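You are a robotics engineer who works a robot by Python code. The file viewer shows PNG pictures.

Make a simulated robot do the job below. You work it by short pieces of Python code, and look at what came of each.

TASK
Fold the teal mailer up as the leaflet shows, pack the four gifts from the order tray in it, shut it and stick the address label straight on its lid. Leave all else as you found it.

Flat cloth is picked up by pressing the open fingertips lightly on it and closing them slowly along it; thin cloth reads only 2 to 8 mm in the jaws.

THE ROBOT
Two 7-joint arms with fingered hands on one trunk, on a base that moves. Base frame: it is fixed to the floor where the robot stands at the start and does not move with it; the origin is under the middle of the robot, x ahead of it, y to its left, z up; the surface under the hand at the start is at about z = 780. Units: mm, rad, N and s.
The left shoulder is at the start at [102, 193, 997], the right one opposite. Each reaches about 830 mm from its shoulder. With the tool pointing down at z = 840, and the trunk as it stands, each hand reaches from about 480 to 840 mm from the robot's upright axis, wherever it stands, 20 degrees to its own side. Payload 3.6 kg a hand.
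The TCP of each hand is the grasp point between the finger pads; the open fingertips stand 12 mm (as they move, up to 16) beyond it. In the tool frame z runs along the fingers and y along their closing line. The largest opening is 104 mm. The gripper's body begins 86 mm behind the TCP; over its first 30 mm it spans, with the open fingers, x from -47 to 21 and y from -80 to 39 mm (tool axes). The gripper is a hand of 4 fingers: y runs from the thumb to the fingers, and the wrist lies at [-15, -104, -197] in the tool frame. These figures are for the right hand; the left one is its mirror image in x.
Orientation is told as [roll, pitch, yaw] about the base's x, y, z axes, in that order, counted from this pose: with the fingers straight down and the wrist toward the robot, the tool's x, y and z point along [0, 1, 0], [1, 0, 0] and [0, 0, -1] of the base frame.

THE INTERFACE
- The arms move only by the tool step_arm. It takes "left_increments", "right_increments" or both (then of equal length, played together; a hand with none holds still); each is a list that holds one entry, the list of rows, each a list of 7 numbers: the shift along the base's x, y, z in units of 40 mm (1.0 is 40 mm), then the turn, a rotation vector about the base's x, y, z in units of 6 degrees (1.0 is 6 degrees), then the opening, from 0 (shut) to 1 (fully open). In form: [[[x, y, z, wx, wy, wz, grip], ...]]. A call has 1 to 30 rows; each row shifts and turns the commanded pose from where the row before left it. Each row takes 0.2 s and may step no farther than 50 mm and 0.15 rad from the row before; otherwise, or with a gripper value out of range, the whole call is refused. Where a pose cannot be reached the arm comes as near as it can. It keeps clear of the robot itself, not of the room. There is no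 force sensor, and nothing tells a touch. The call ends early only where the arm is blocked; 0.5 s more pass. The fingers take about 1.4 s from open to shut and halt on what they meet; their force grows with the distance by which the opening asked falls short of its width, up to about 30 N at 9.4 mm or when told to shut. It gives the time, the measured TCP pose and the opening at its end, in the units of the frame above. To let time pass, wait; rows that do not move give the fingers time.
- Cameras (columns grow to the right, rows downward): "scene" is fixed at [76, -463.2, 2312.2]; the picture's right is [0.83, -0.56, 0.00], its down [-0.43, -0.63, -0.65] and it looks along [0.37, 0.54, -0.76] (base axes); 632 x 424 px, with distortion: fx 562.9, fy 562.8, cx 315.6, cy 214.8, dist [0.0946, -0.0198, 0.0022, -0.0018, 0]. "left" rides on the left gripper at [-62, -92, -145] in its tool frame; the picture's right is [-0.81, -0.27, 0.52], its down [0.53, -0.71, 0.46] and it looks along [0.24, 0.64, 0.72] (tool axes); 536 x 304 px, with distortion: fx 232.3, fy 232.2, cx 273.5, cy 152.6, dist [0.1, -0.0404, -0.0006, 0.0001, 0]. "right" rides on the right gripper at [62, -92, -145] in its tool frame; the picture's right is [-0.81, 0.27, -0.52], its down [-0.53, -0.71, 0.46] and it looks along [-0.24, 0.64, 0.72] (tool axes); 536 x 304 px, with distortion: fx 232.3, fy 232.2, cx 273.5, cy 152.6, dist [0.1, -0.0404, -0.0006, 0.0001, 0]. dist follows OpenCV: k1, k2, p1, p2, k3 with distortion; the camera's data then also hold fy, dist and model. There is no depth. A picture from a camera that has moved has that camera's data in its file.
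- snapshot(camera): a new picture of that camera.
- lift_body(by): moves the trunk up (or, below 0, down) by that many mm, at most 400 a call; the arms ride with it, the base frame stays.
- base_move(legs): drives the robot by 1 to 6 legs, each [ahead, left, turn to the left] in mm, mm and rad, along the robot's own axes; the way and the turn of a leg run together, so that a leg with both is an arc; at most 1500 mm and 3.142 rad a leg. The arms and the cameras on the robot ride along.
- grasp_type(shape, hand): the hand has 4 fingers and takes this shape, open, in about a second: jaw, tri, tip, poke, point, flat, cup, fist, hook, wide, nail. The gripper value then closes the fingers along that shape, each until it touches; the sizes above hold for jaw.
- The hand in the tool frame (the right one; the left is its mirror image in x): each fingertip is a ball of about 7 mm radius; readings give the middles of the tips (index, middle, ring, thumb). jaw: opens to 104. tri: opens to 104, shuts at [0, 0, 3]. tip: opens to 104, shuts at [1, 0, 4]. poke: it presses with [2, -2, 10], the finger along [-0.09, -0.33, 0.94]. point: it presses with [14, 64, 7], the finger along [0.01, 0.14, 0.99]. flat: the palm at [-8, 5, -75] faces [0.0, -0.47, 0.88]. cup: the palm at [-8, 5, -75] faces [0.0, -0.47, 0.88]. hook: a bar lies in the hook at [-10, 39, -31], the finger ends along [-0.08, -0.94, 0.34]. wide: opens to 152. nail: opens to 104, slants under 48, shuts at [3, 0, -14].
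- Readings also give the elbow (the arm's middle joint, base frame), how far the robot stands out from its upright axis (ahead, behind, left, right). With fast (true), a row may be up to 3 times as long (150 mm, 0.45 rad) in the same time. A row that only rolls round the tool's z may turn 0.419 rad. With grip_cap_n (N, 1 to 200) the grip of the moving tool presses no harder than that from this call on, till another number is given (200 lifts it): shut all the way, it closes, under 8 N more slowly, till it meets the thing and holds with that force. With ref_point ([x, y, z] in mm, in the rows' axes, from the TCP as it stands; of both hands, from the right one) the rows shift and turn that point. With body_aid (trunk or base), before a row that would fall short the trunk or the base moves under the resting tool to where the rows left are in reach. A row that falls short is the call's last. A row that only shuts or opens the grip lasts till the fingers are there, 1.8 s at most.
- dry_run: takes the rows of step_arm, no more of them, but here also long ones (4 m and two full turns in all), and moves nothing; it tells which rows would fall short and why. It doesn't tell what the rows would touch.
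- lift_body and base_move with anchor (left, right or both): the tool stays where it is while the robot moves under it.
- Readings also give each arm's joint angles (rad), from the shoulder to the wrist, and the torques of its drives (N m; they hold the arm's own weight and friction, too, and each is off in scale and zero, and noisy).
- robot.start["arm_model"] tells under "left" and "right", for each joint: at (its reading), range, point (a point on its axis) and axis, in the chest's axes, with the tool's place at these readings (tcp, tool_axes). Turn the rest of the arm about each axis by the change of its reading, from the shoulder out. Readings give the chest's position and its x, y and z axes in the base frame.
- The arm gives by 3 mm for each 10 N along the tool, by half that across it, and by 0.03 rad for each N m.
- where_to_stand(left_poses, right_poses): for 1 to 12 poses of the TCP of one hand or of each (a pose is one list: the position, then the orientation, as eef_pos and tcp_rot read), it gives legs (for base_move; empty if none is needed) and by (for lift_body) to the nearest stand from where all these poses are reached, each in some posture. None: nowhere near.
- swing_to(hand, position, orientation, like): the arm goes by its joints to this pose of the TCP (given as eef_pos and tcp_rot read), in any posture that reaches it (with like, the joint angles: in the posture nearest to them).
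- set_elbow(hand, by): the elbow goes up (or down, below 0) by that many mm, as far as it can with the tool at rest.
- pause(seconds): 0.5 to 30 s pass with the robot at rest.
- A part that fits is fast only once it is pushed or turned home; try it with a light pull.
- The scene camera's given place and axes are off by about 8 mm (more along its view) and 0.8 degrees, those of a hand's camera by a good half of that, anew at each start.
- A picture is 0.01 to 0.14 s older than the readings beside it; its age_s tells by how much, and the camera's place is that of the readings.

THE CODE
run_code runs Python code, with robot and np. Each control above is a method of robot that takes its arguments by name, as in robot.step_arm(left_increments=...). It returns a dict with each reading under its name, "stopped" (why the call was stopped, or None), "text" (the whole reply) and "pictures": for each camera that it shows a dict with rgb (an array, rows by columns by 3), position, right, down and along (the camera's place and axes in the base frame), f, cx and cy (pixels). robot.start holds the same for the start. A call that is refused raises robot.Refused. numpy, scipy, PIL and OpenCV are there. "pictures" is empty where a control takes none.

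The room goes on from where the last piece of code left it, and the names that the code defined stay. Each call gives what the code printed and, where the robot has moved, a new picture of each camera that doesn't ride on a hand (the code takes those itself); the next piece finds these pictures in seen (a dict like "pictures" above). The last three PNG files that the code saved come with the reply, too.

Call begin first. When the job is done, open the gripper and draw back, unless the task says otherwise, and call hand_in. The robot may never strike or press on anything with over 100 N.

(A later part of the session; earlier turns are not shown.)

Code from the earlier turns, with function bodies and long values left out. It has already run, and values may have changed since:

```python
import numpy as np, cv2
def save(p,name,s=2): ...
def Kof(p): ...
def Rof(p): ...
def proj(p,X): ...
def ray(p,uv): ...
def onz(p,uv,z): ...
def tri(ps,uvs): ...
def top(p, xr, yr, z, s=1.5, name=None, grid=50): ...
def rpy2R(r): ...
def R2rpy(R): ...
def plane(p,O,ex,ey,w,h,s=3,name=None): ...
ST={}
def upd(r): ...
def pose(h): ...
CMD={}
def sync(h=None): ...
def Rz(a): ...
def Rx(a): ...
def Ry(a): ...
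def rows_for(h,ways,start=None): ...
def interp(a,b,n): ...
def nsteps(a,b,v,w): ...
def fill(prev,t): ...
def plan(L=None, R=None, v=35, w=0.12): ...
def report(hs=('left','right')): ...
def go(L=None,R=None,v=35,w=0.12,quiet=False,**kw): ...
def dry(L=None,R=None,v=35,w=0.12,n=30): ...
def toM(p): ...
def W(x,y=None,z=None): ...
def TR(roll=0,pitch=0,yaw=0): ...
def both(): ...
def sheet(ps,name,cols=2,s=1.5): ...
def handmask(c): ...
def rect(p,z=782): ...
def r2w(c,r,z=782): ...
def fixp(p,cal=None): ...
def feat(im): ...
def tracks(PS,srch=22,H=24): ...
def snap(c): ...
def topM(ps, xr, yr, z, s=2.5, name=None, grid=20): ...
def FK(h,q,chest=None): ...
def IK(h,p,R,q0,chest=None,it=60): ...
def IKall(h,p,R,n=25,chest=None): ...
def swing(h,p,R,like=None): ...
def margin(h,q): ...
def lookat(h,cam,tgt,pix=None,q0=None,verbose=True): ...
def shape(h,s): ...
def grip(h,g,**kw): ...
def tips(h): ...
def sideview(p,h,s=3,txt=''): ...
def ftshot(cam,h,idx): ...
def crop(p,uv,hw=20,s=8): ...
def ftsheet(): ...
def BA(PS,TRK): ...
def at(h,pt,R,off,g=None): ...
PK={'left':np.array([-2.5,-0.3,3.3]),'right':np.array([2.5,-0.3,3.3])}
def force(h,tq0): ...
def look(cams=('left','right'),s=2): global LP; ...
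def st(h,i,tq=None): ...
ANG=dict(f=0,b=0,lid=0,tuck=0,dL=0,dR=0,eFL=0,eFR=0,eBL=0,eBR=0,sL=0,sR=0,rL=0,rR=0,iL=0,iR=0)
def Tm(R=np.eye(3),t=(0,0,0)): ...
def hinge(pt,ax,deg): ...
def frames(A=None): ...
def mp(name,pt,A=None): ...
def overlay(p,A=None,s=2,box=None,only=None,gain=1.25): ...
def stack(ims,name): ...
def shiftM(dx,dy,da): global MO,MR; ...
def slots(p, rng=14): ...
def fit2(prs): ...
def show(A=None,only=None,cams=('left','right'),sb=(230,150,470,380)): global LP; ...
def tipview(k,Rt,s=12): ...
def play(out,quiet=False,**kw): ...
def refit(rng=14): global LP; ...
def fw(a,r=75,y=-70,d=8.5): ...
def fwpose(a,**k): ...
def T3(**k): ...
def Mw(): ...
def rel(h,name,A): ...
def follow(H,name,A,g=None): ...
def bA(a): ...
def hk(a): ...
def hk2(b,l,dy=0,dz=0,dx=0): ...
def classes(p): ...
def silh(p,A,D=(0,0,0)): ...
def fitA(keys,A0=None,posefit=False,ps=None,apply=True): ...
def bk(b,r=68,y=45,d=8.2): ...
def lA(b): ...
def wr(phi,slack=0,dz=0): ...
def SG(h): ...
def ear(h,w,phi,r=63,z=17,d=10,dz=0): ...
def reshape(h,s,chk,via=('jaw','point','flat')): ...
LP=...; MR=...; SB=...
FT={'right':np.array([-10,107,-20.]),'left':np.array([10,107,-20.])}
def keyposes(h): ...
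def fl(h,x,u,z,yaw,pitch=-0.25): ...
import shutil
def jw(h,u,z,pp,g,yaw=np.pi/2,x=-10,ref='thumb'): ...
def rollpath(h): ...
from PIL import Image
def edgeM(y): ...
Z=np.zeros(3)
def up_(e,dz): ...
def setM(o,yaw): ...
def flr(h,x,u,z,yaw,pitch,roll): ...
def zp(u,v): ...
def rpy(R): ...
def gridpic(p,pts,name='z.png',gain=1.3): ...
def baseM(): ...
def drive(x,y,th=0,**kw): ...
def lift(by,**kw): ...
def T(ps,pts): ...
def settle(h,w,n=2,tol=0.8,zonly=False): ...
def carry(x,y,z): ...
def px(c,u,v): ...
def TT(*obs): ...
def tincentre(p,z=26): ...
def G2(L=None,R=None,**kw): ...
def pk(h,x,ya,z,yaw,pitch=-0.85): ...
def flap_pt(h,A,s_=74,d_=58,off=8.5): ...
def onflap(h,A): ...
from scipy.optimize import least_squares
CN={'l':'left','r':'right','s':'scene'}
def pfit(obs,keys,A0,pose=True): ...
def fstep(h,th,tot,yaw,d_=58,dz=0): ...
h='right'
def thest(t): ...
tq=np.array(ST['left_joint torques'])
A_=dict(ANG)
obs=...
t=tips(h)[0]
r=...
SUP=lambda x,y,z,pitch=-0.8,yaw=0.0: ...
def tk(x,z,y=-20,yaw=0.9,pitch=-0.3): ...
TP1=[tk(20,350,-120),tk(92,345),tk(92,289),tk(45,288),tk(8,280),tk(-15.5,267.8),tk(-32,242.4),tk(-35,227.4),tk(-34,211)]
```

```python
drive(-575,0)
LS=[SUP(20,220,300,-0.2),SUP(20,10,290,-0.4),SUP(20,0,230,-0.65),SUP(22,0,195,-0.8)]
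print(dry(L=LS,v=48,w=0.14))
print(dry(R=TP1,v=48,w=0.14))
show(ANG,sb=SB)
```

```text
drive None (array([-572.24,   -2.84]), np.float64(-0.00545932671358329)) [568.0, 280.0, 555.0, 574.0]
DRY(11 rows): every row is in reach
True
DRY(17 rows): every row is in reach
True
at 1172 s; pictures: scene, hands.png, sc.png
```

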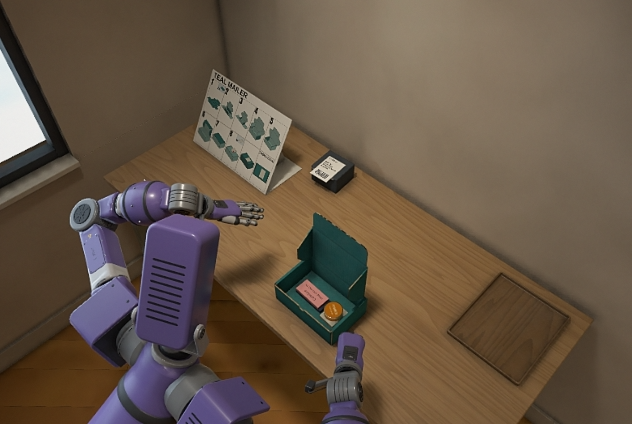

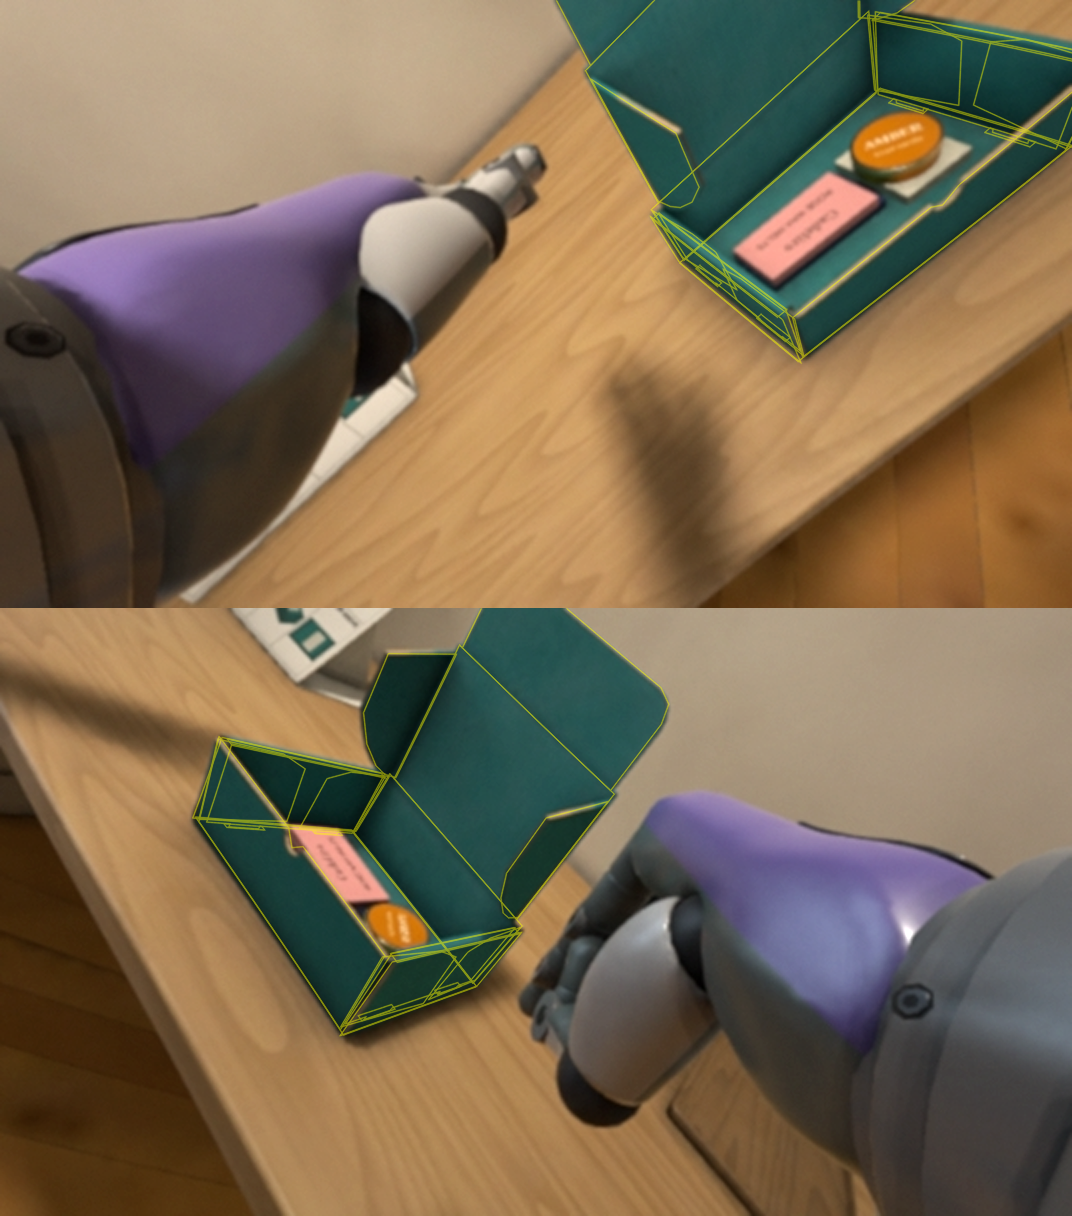

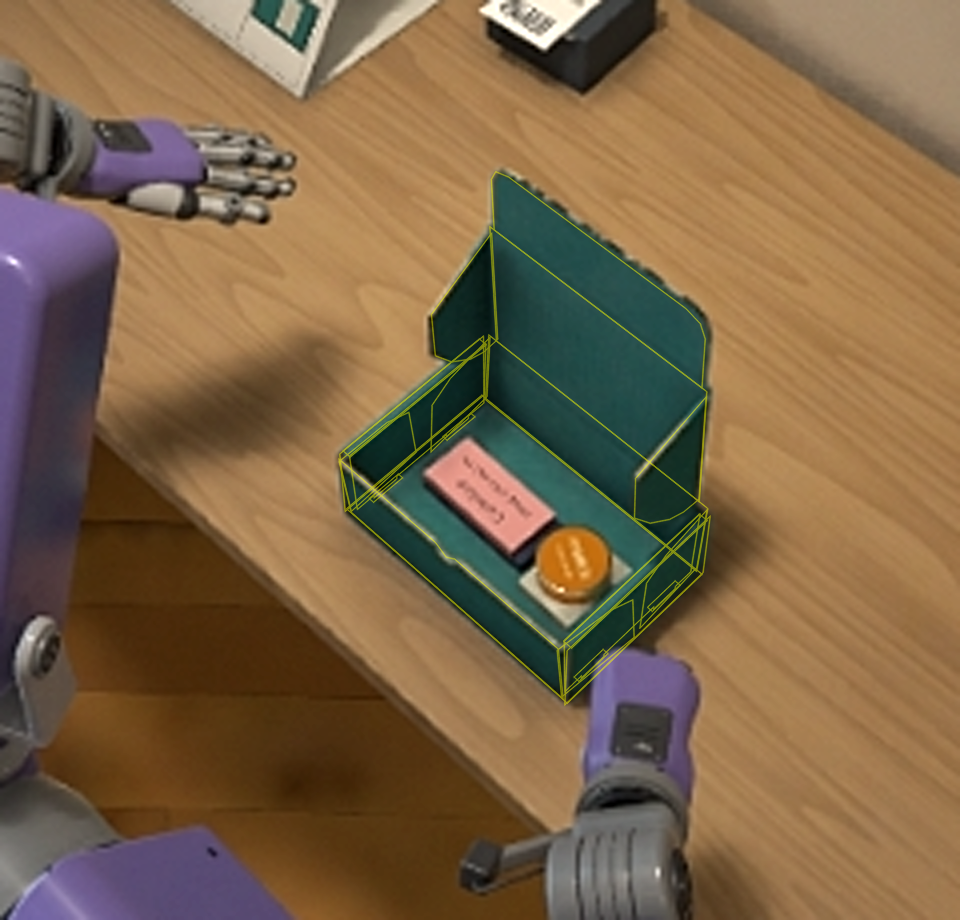

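```python
G2(L=LS,v=25); print(tips('left').round(1), toM(np.array(ST['left_elbow'])))
G2(R=TP1[:2],v=30); go(R=TP1[2],v=15); print(tips('right')[0].round(1))
go(R=TP1[3:6],v=7); print(tips('right')[0].round(1),tips('left')[1].round(1))
A_=dict(ANG); A_.update(b=91,lid=19,tuck=30)
show(A_,sb=SB)
```

```text
DRY(11 rows): every row is in reach
left pos [-37.1 -10.2 104.7] err [-0.2 -0.5  0.9] rot 0.003 w 0.0
[[ 13.1 -21.4 187.4]
 [ 22.2   1.  195.3]
 [ 13.3  21.6 191. ]
 [-30.8 -50.1 178.4]] [-196.04  276.75  263.  ]
DRY(9 rows): every row is in reach
right pos [ 92.6 -22.2 348.8] err [-0.9 -0.1  0.6] rot 0.002 w 0.3
right pos [ 93.3 -22.7 297.8] err [-0.2 -0.6  5.6] rot 0.003 w 0.3
[ 91.2 -19.1 294.6]
right pos [-13.3 -21.7 273. ] err [0.7 0.4 2. ] rot 0.004 w 0.3
[-13.1 -16.6 270.1] [ 20.6   1.8 193.4]
at 1184 s; pictures: scene, hands.png, sc.png
```

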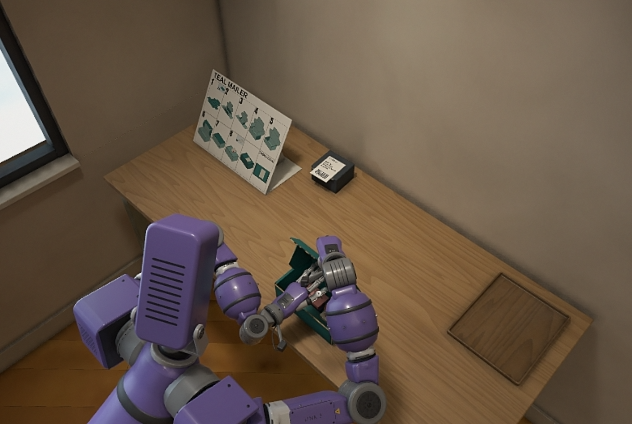

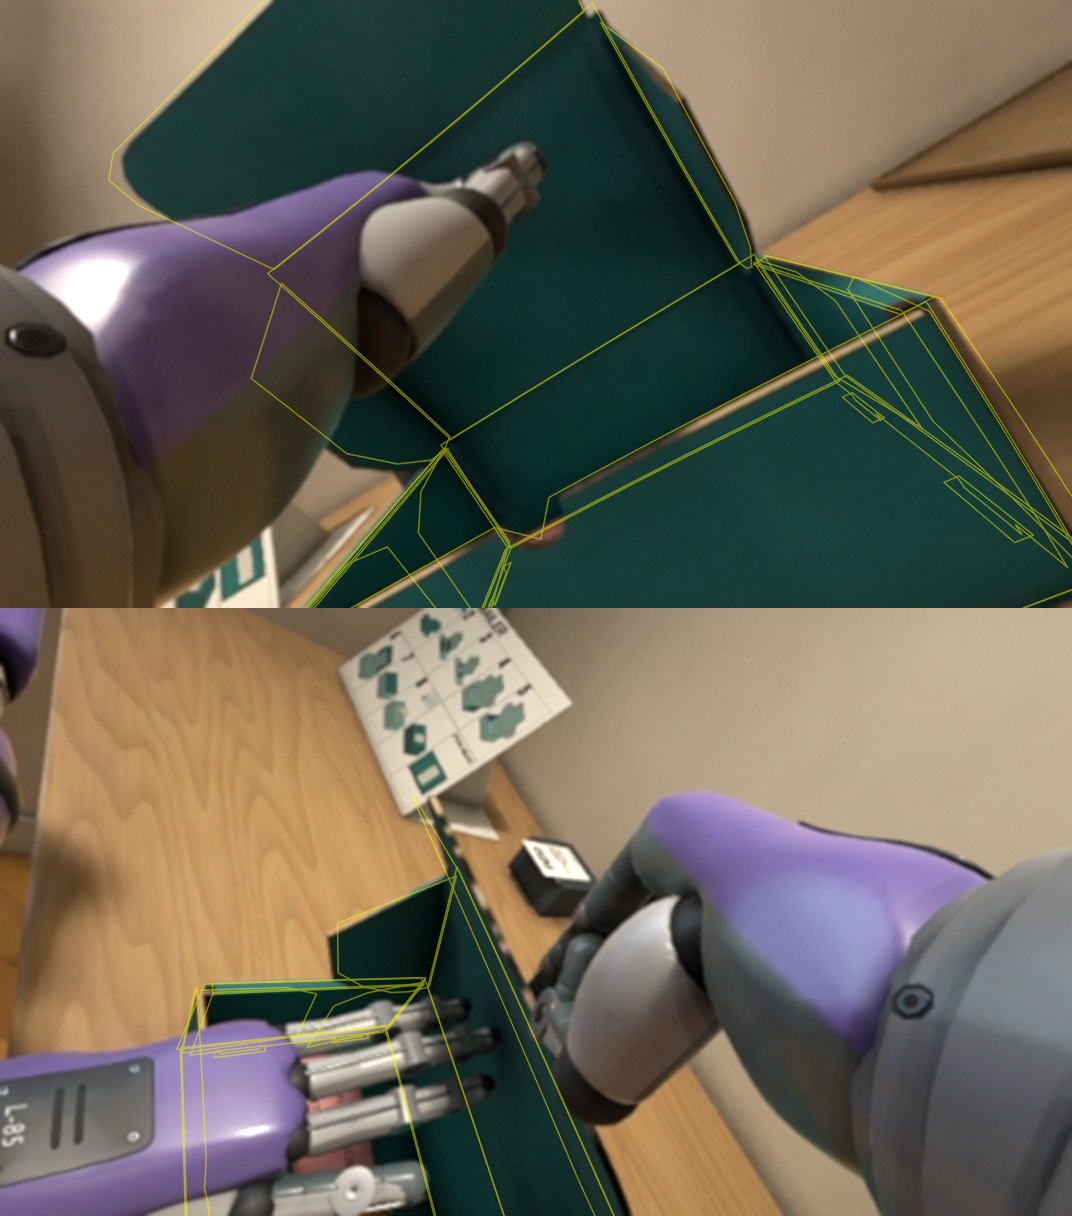

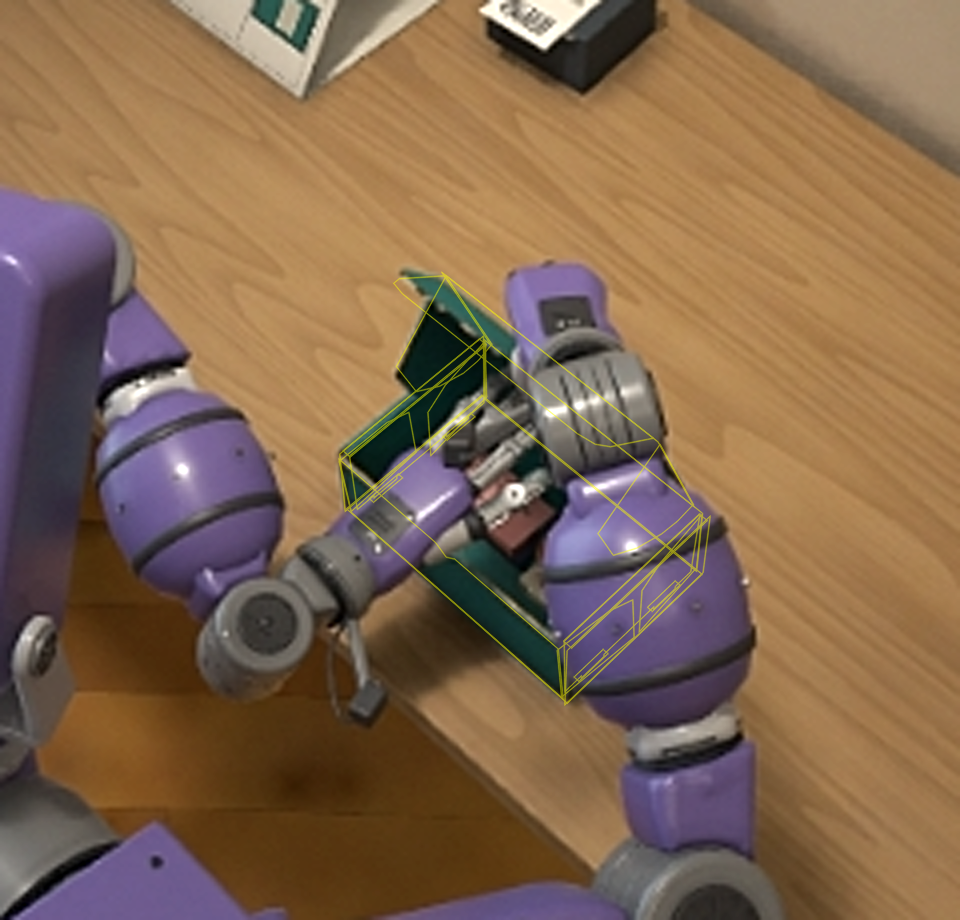

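```python
go(R=[tk(-27,253),tk(-34,238),tk(-36,224),tk(-35,210)],v=5); print(tips('right')[0].round(1),tips('left')[1].round(1))
A_.update(b=91,lid=20,tuck=88)
show(A_,sb=SB)
```

```text
right pos [-33.  -20.6 217.4] err [0.5 1.5 4.2] rot 0.006 w 0.3
[-37.8 -21.8 216.6] [ 24.7  -0.8 189.8]
at 1188 s; pictures: scene, hands.png, sc.png
```

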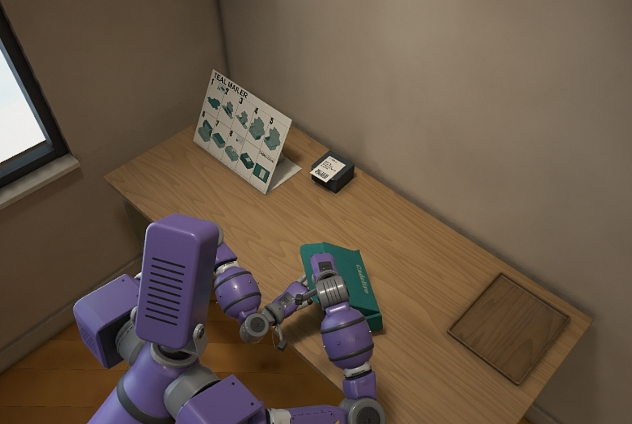

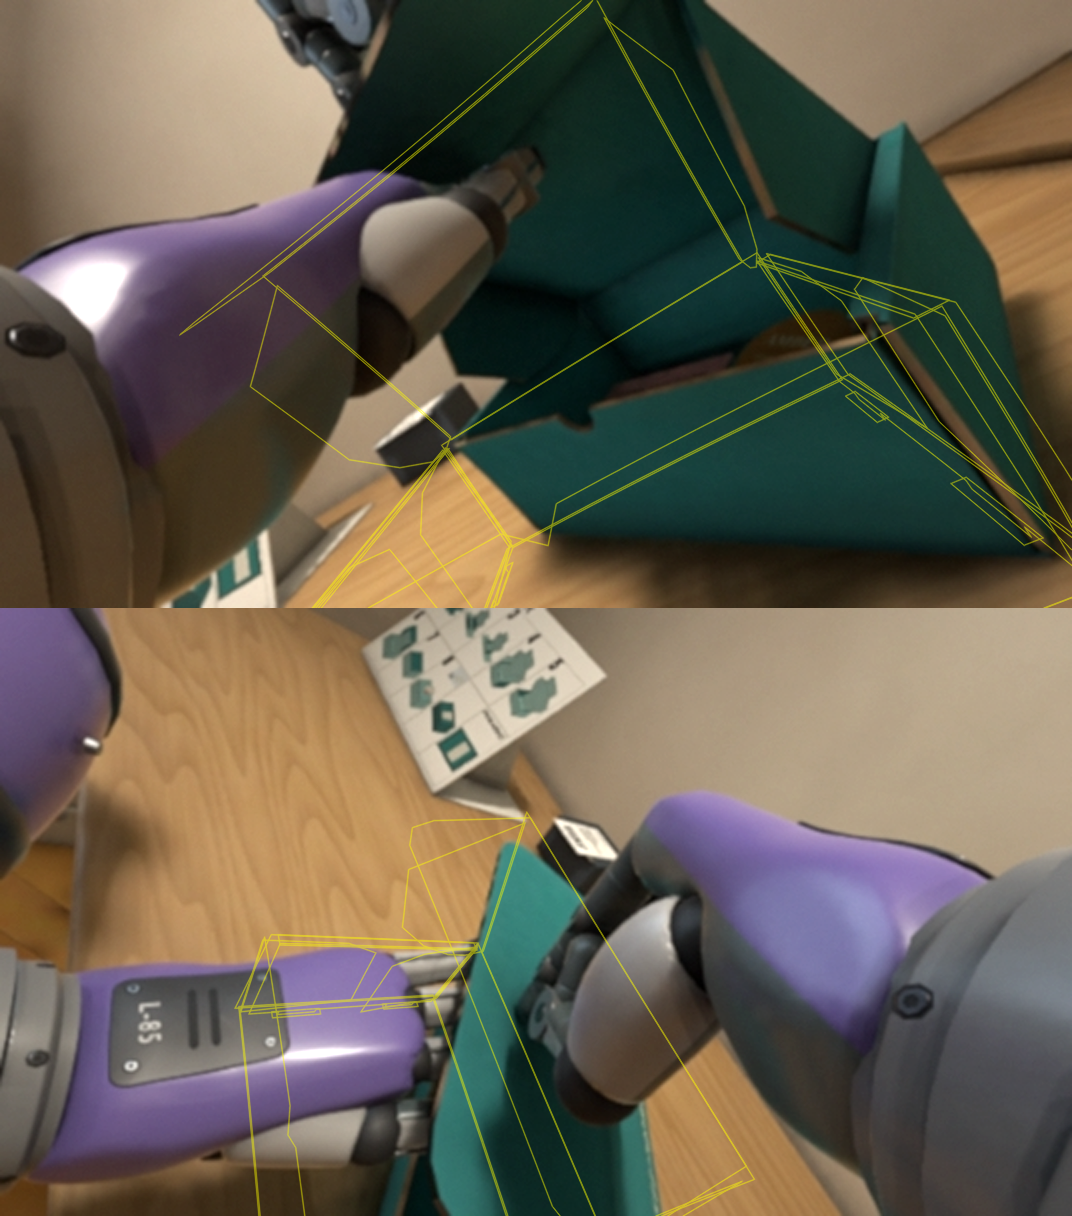

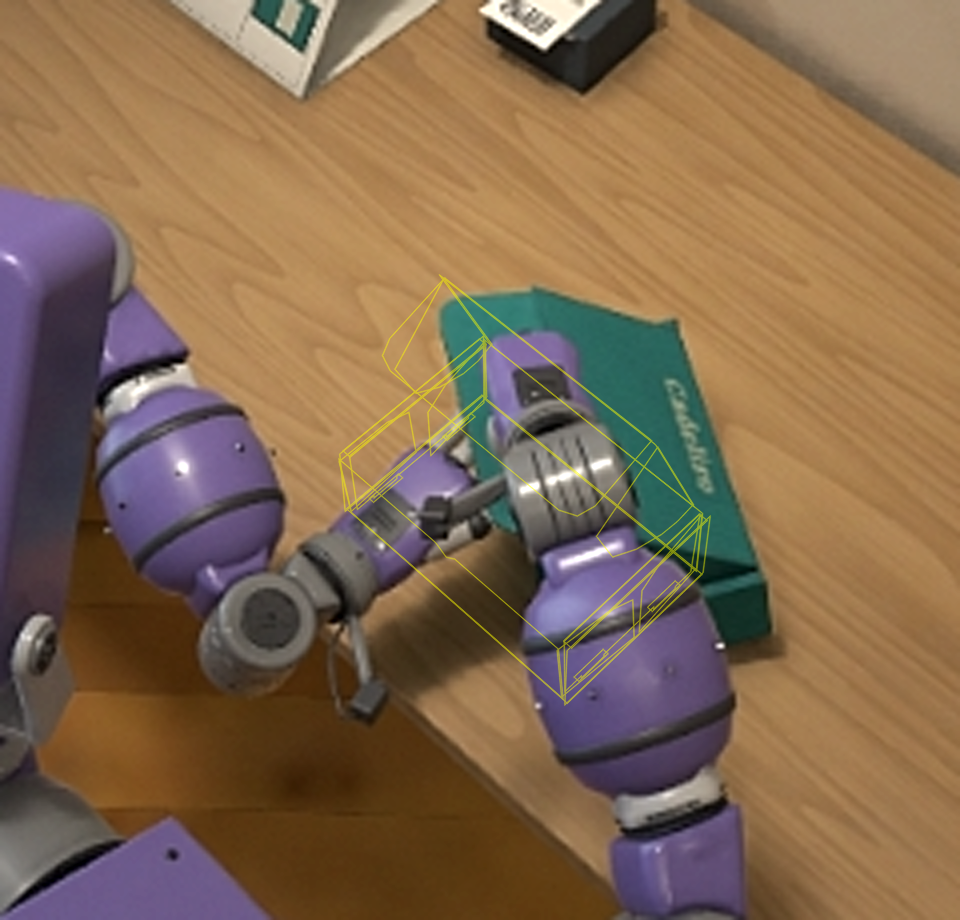

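```python
def pfit6(obs,keys,A0,x0=(0,0,0),six=True,apply=True):
    def res(v):
        A=dict(A0); A.update(dict(zip(keys,v[6:]))); out=[]
        Rm=Rz(v[2])@(Ry(v[4])@Rx(v[5]) if six else np.eye(3)); t_=np.array([v[0],v[1],v[3] if six else 0])
        for c_,uv,pt in obs:
            X=np.array(mp(pt[0],pt[1],A)) if isinstance(pt[0],str) else np.array(pt,float)
            out+=list(np.array(proj(LP[CN[c_]],W(*(Rm@X+t_)))).ravel()-np.array(px(CN[c_],*uv)))
        return np.array(out+list(1e-4*v[:6]))
    s=least_squares(res,np.r_[x0,0,0,0,[A0[k] for k in keys]],loss='soft_l1',f_scale=1.5)
    print('pose',s.x[:6].round(3).tolist(),{k:round(float(x),1) for k,x in zip(keys,s.x[6:])},'res',np.round(np.linalg.norm(s.fun[:-6].reshape(-1,2),axis=1),1))
    if apply: shiftM(*s.x[:3])
    return {k:round(float(x),1) for k,x in zip(keys,s.x[6:])}
obs=[('l',(462,449),('f',(-160,115))),('l',(868,338),('f',(-160,-115))),('l',(548,533),(-77,115,0)),('l',(1040,553),(-78,-121,0)),('l',(904,123),(78,-121.5,84)),('l',(996,268),(78,-121.5,0)),
('l',(768,215),('dR',(280,-179.5))),('l',(455,373),('dL',(280,179.5))),('s',(765,572),(78,-121.5,84)),('s',(772,632),(78,-121.5,0)),('s',(678,321),(78,121.5,84)),('s',(534,289),('lid',(310,106.5))),('s',(445,303),('tuck',(383,97))),('r',(508,843),('tuck',(383,97)))]
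A_.update(lid=50,tuck=45)
pfit6(obs,['lid','tuck','dL','dR','f'],A_,x0=(100,-40,-0.55),apply=False)
r=pfit6(obs,['lid','tuck','dL','dR','f'],A_,x0=(100,-40,-0.55),six=False); A_.update(r)
print(tips('left').round(1),tips('right')[0].round(1)); report()
show(A_,sb=SB)
```

```text
pose [72.578, -54.54, -0.571, 10.534, -0.155, 0.018] {'lid': 43.3, 'tuck': 28.8, 'dL': 96.6, 'dR': 90.0, 'f': 85.8} res [2.6 1.4 1.  8.9 2.4 1.  0.1 0.3 2.3 1.9 2.6 1.1 0.7 0.2]
pose [70.169, -47.439, -0.538, -0.0, 0.0, -0.0] {'lid': 45.3, 'tuck': 37.0, 'dL': 85.4, 'dR': 90.4, 'f': 78.9} res [ 6.8 13.1  7.9  1.1 22.4 19.7  0.5  4.8  4.5  0.7  0.7  5.2  4.6 13. ]
M: [690.93 270.31 781.  ] -0.3372680024454123
[[-61.5  -4.6 185.2]
 [-62.9  16.7 189.8]
 [-82.8  31.5 189.8]
 [-84.  -52.7 177.5]] [-105.9  -33.2  216.6]
left pos [-110.4  -22.   103.9] err [0.9 0.5 0.1] rot 0.006 w 0.0
right pos [-102.3  -29.8  217.4] err [-0.4  1.6  4.2] rot 0.006 w 0.3
at 1188 s; pictures: hands.png, sc.png
```

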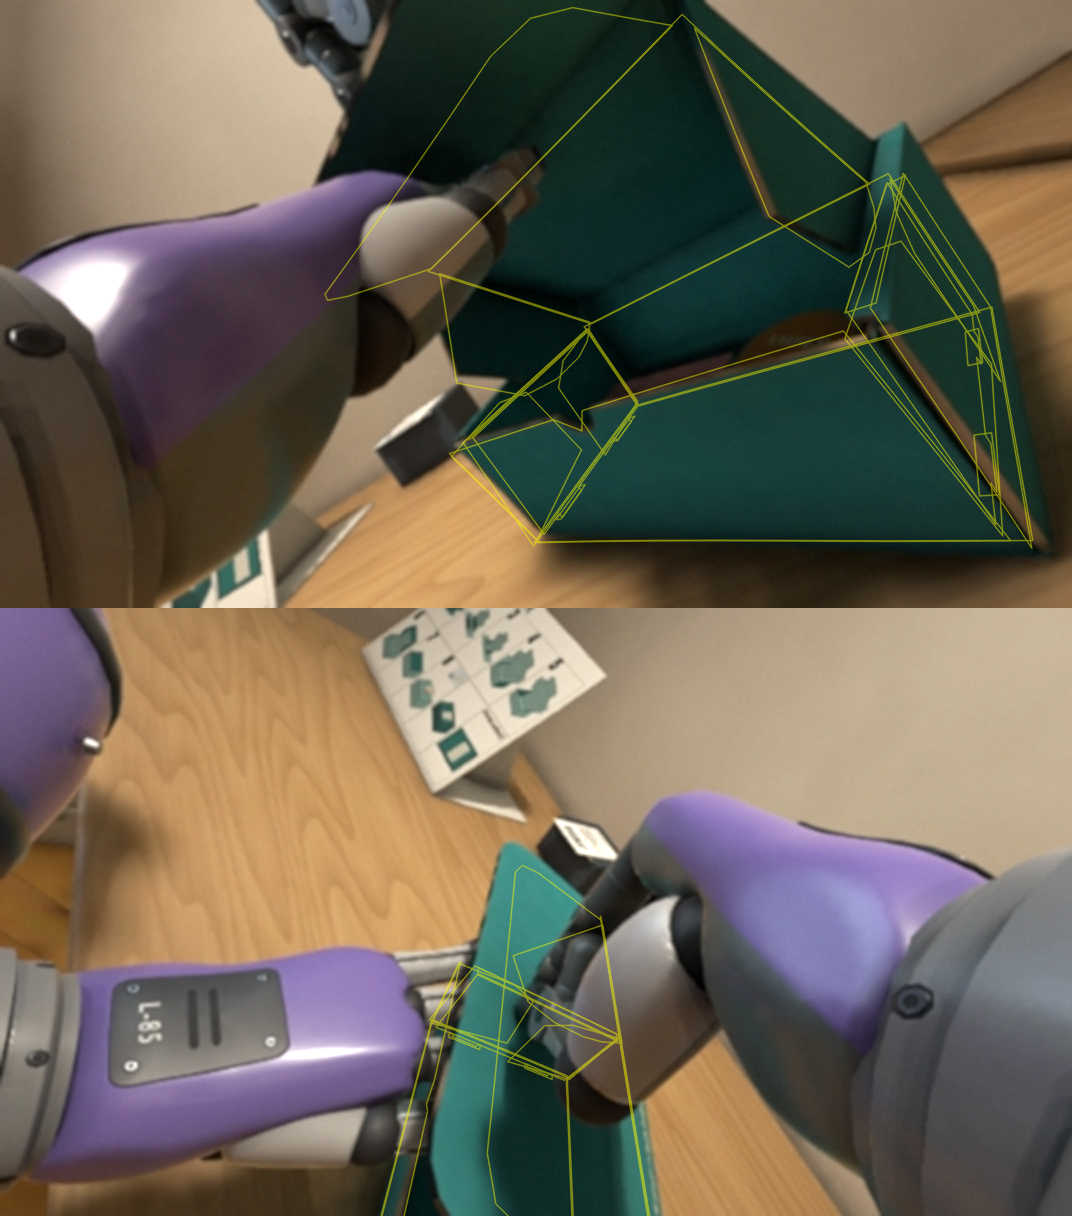

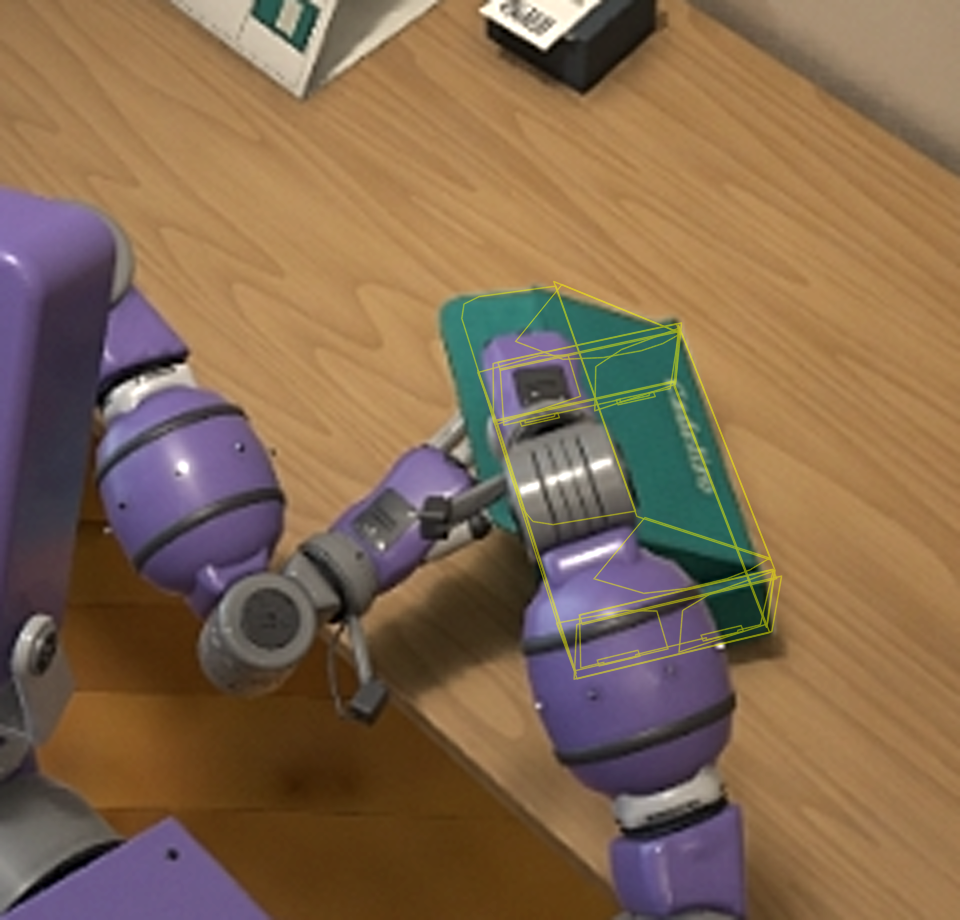

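```python
shiftM(5,-4,-0.03)
t0=tips('right')[0]; print(t0.round(1))
Rk=CMD['right'][1]; p0=CMD['right'][0].copy()
def relp(dx,dz): return (p0+MR@np.array([dx,0,dz]),Rk,1.0)
go(R=[relp(6,10),relp(16,17),relp(31,24)],v=2.5)
A_.update(lid=43,tuck=10,dL=96,f=85)
show(A_,sb=SB); print(tips('right')[0].round(1),tips('left')[1].round(1))
```

```text
M: [694.32 264.88 781.  ] -0.3672680024454123
[-109.9  -32.6  216.6]
right pos [-75.6 -30.3 236.8] err [-0.4  0.2 -0.4] rot 0.003 w 0.3
[-79.1 -34.5 234.8] [-70.7  21.5 194.1]
at 1191 s; pictures: scene, hands.png, sc.png
```

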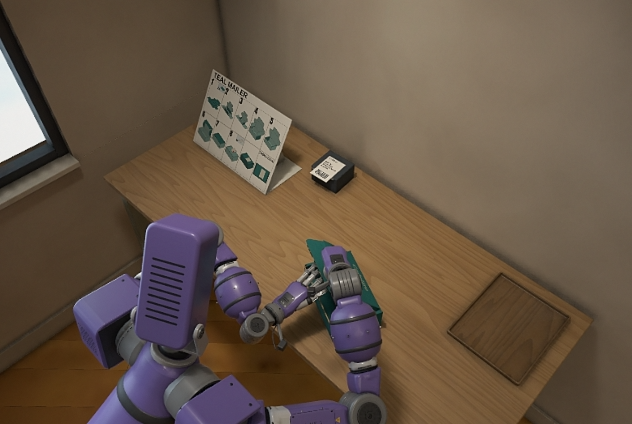

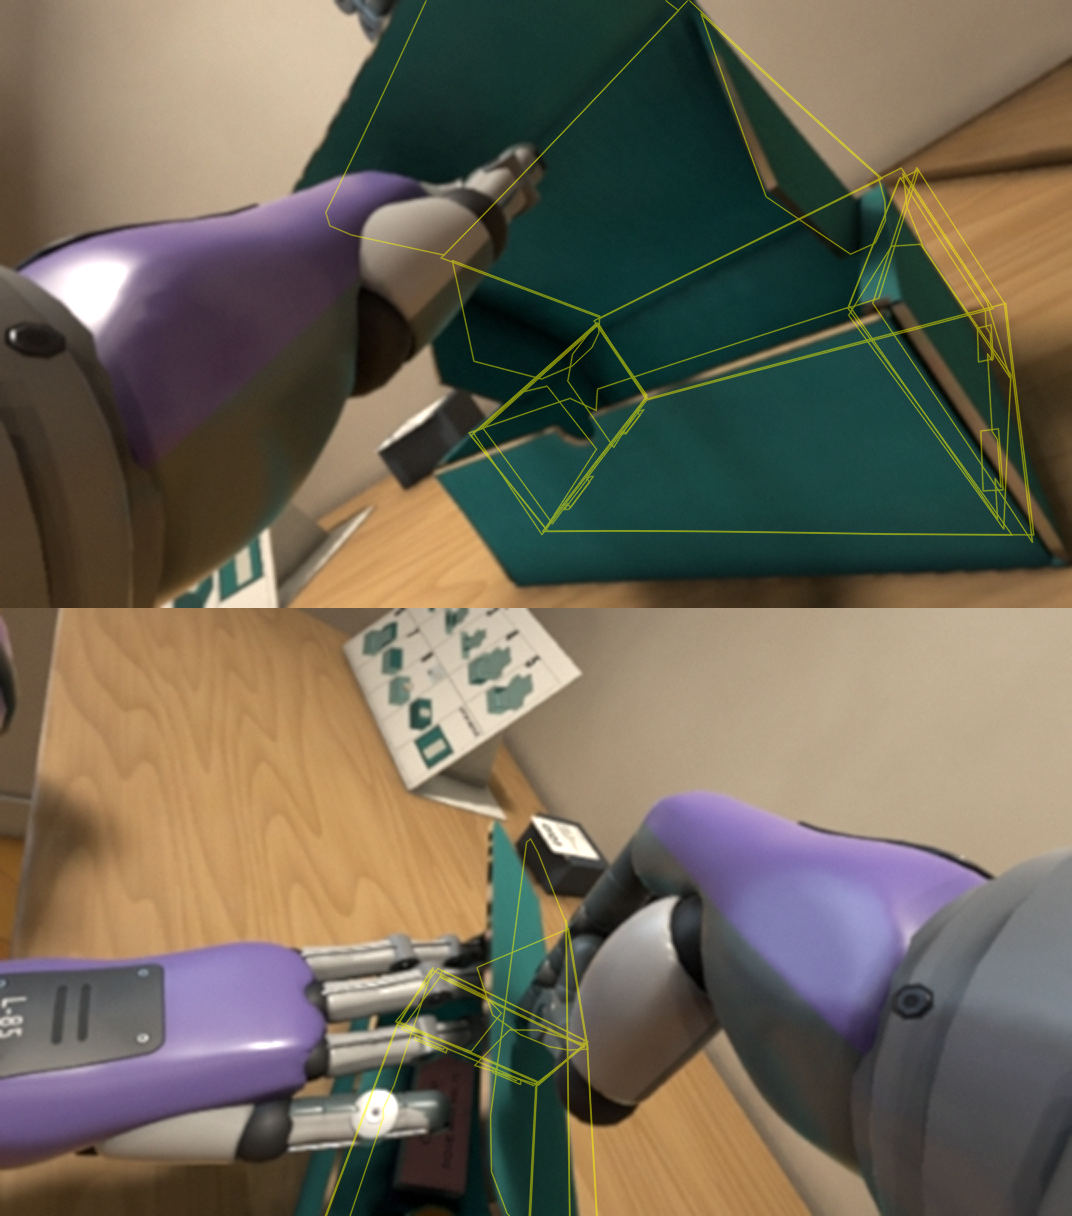

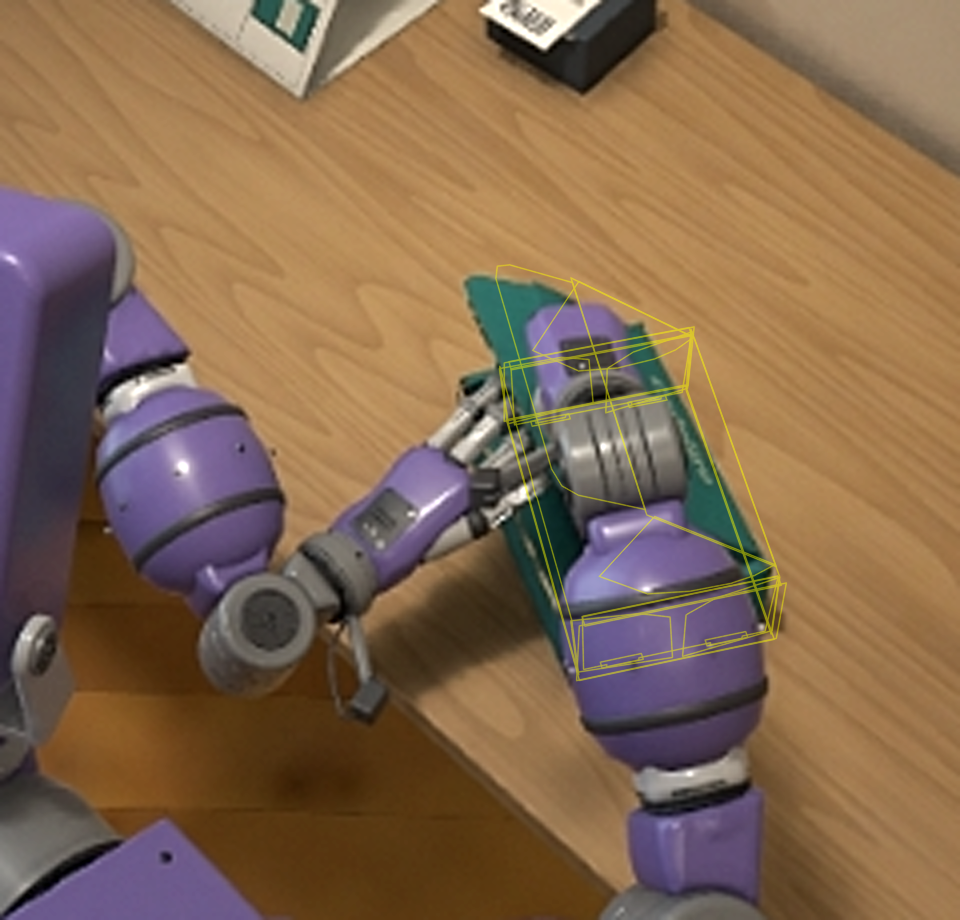

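```python
go(R=[relp(45,42),relp(68,62),relp(95,78),relp(125,88)],v=4)
go(R=[relp(135,140)],v=15)
G2(R=at('right',(60,-260,330),TR(0,-0.2,1.0),PK['right'],1.0),v=25)
lp0=CMD['left'][0].copy()
G2(L=(lp0+MR@np.array([-50,10,40.]),TR(0,-0.3,0.5),1.0),v=20)
A_.update(lid=10,tuck=2)
show(A_,sb=SB)
```

```text
right pos [ 17.2 -29.4 303.2] err [-1.7  1.1  2. ] rot 0.003 w 0.3
right pos [ 28.8 -29.4 354.2] err [-0.1  1.1  1. ] rot 0.003 w 0.3
DRY(5 rows): every row is in reach
right pos [  61.1 -261.   334.1] err [-0.9  0.7  0.8] rot 0.004 w 0.3
DRY(4 rows): every row is in reach
left pos [-166.2  -11.8  144.4] err [-0.5  0.1  0.6] rot 0.009 w 0.0
at 1203 s; pictures: scene, hands.png, sc.png
```

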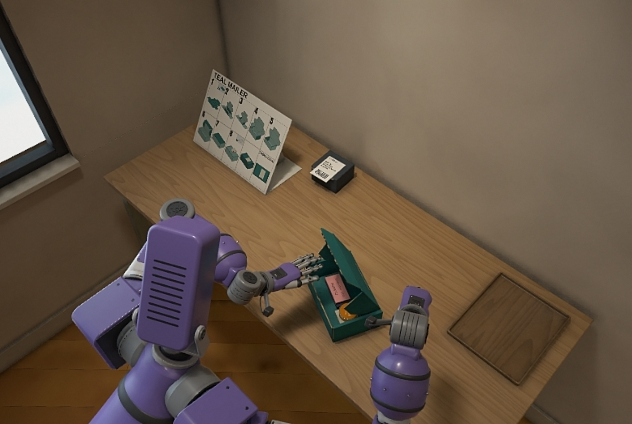

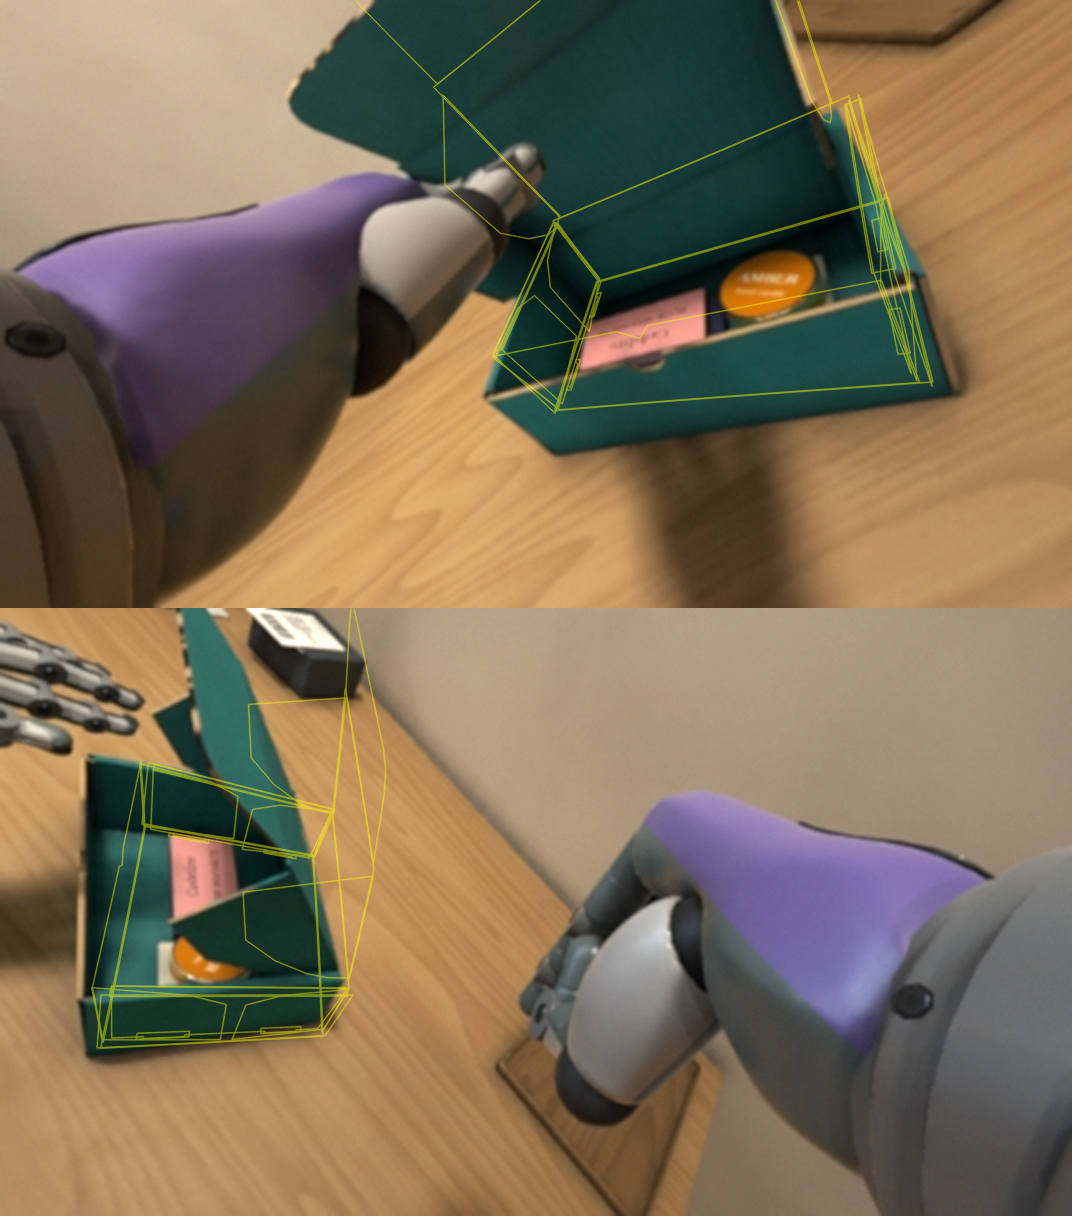

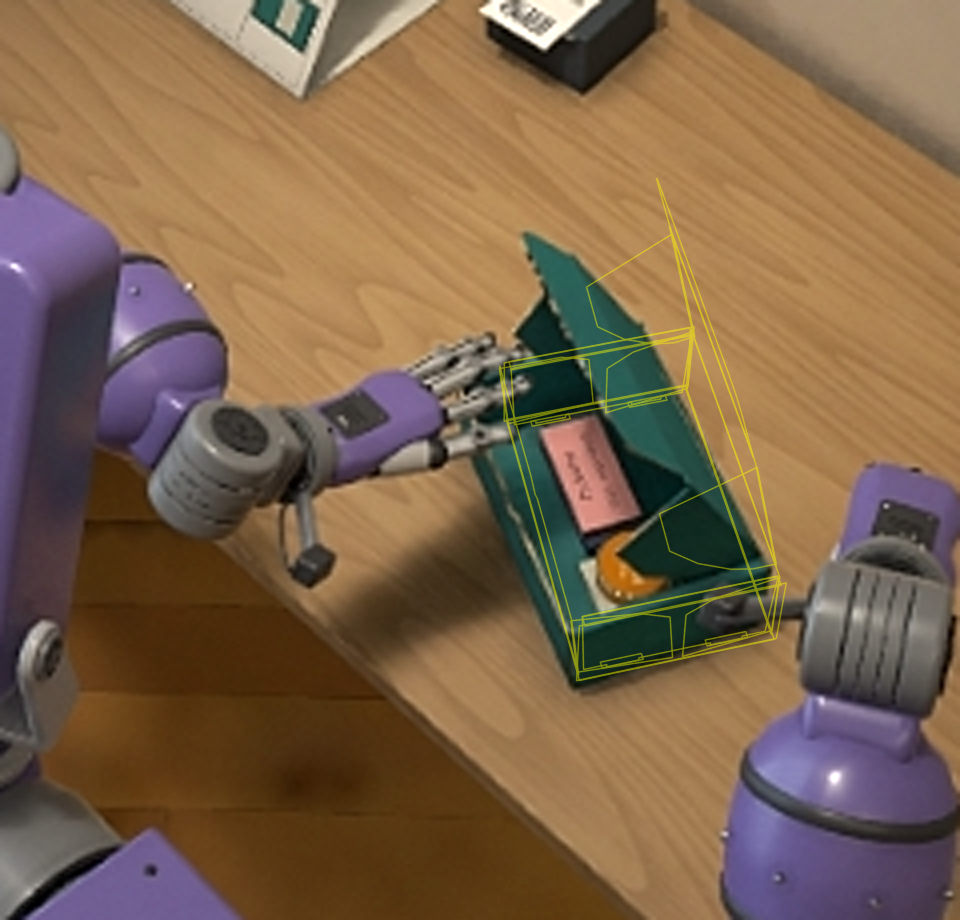

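```python
obs=[('l',(486,398),('f',(-160,115))),('l',(913,283),('f',(-160,-115))),('l',(556,455),(-77,115,0)),('l',(960,392),(-78,-121,0)),('l',(292,95),('tuck',(383,97))),('l',(399,166),('lid',(310,106.5))),
('r',(88,1056),(-78,-121.5,0)),('r',(82,1002),(-78,-121.5,84)),('r',(88,756),(-78,121.5,84)),('r',(171,921),('dR',(280,-179.5))),('r',(154,714),('dL',(280,179.5))),('r',(290,872),('lid',(310,-106.5))),
('s',(578,688),(-78,-121.5,0)),('s',(619,552),('dR',(280,-179.5))),('s',(516,335),('dL',(280,179.5))),('s',(689,486),('lid',(310,-106.5))),('s',(526,233),('tuck',(383,97)))]
A_.update(lid=32,tuck=10,b=90)
r=pfit6(obs,['lid','tuck','dL','dR','f'],A_,x0=(-20,0,0.1),six=False); A_.update(r); ANG.update(A_)
show(ANG,sb=SB); print(baseM(),[round(edgeM(y)) for y in (-120,0,120)])
```

```text
pose [-20.268, 0.964, 0.133, 0.0, 0.0, 0.0] {'lid': 28.1, 'tuck': 7.0, 'dL': 98.7, 'dR': 90.2, 'f': 84.4} res [1.2 0.4 1.8 0.8 5.2 1.7 3.1 5.  2.  0.3 0.2 2.6 1.8 0.7 0.2 0.7 0.8]
M: [675.75 273.06 781.  ] -0.23413521955850064
(array([-586.34, -229.35]), np.float64(0.42913521955850065)) [-176, -234, -291]
at 1203 s; pictures: hands.png, sc.png
```

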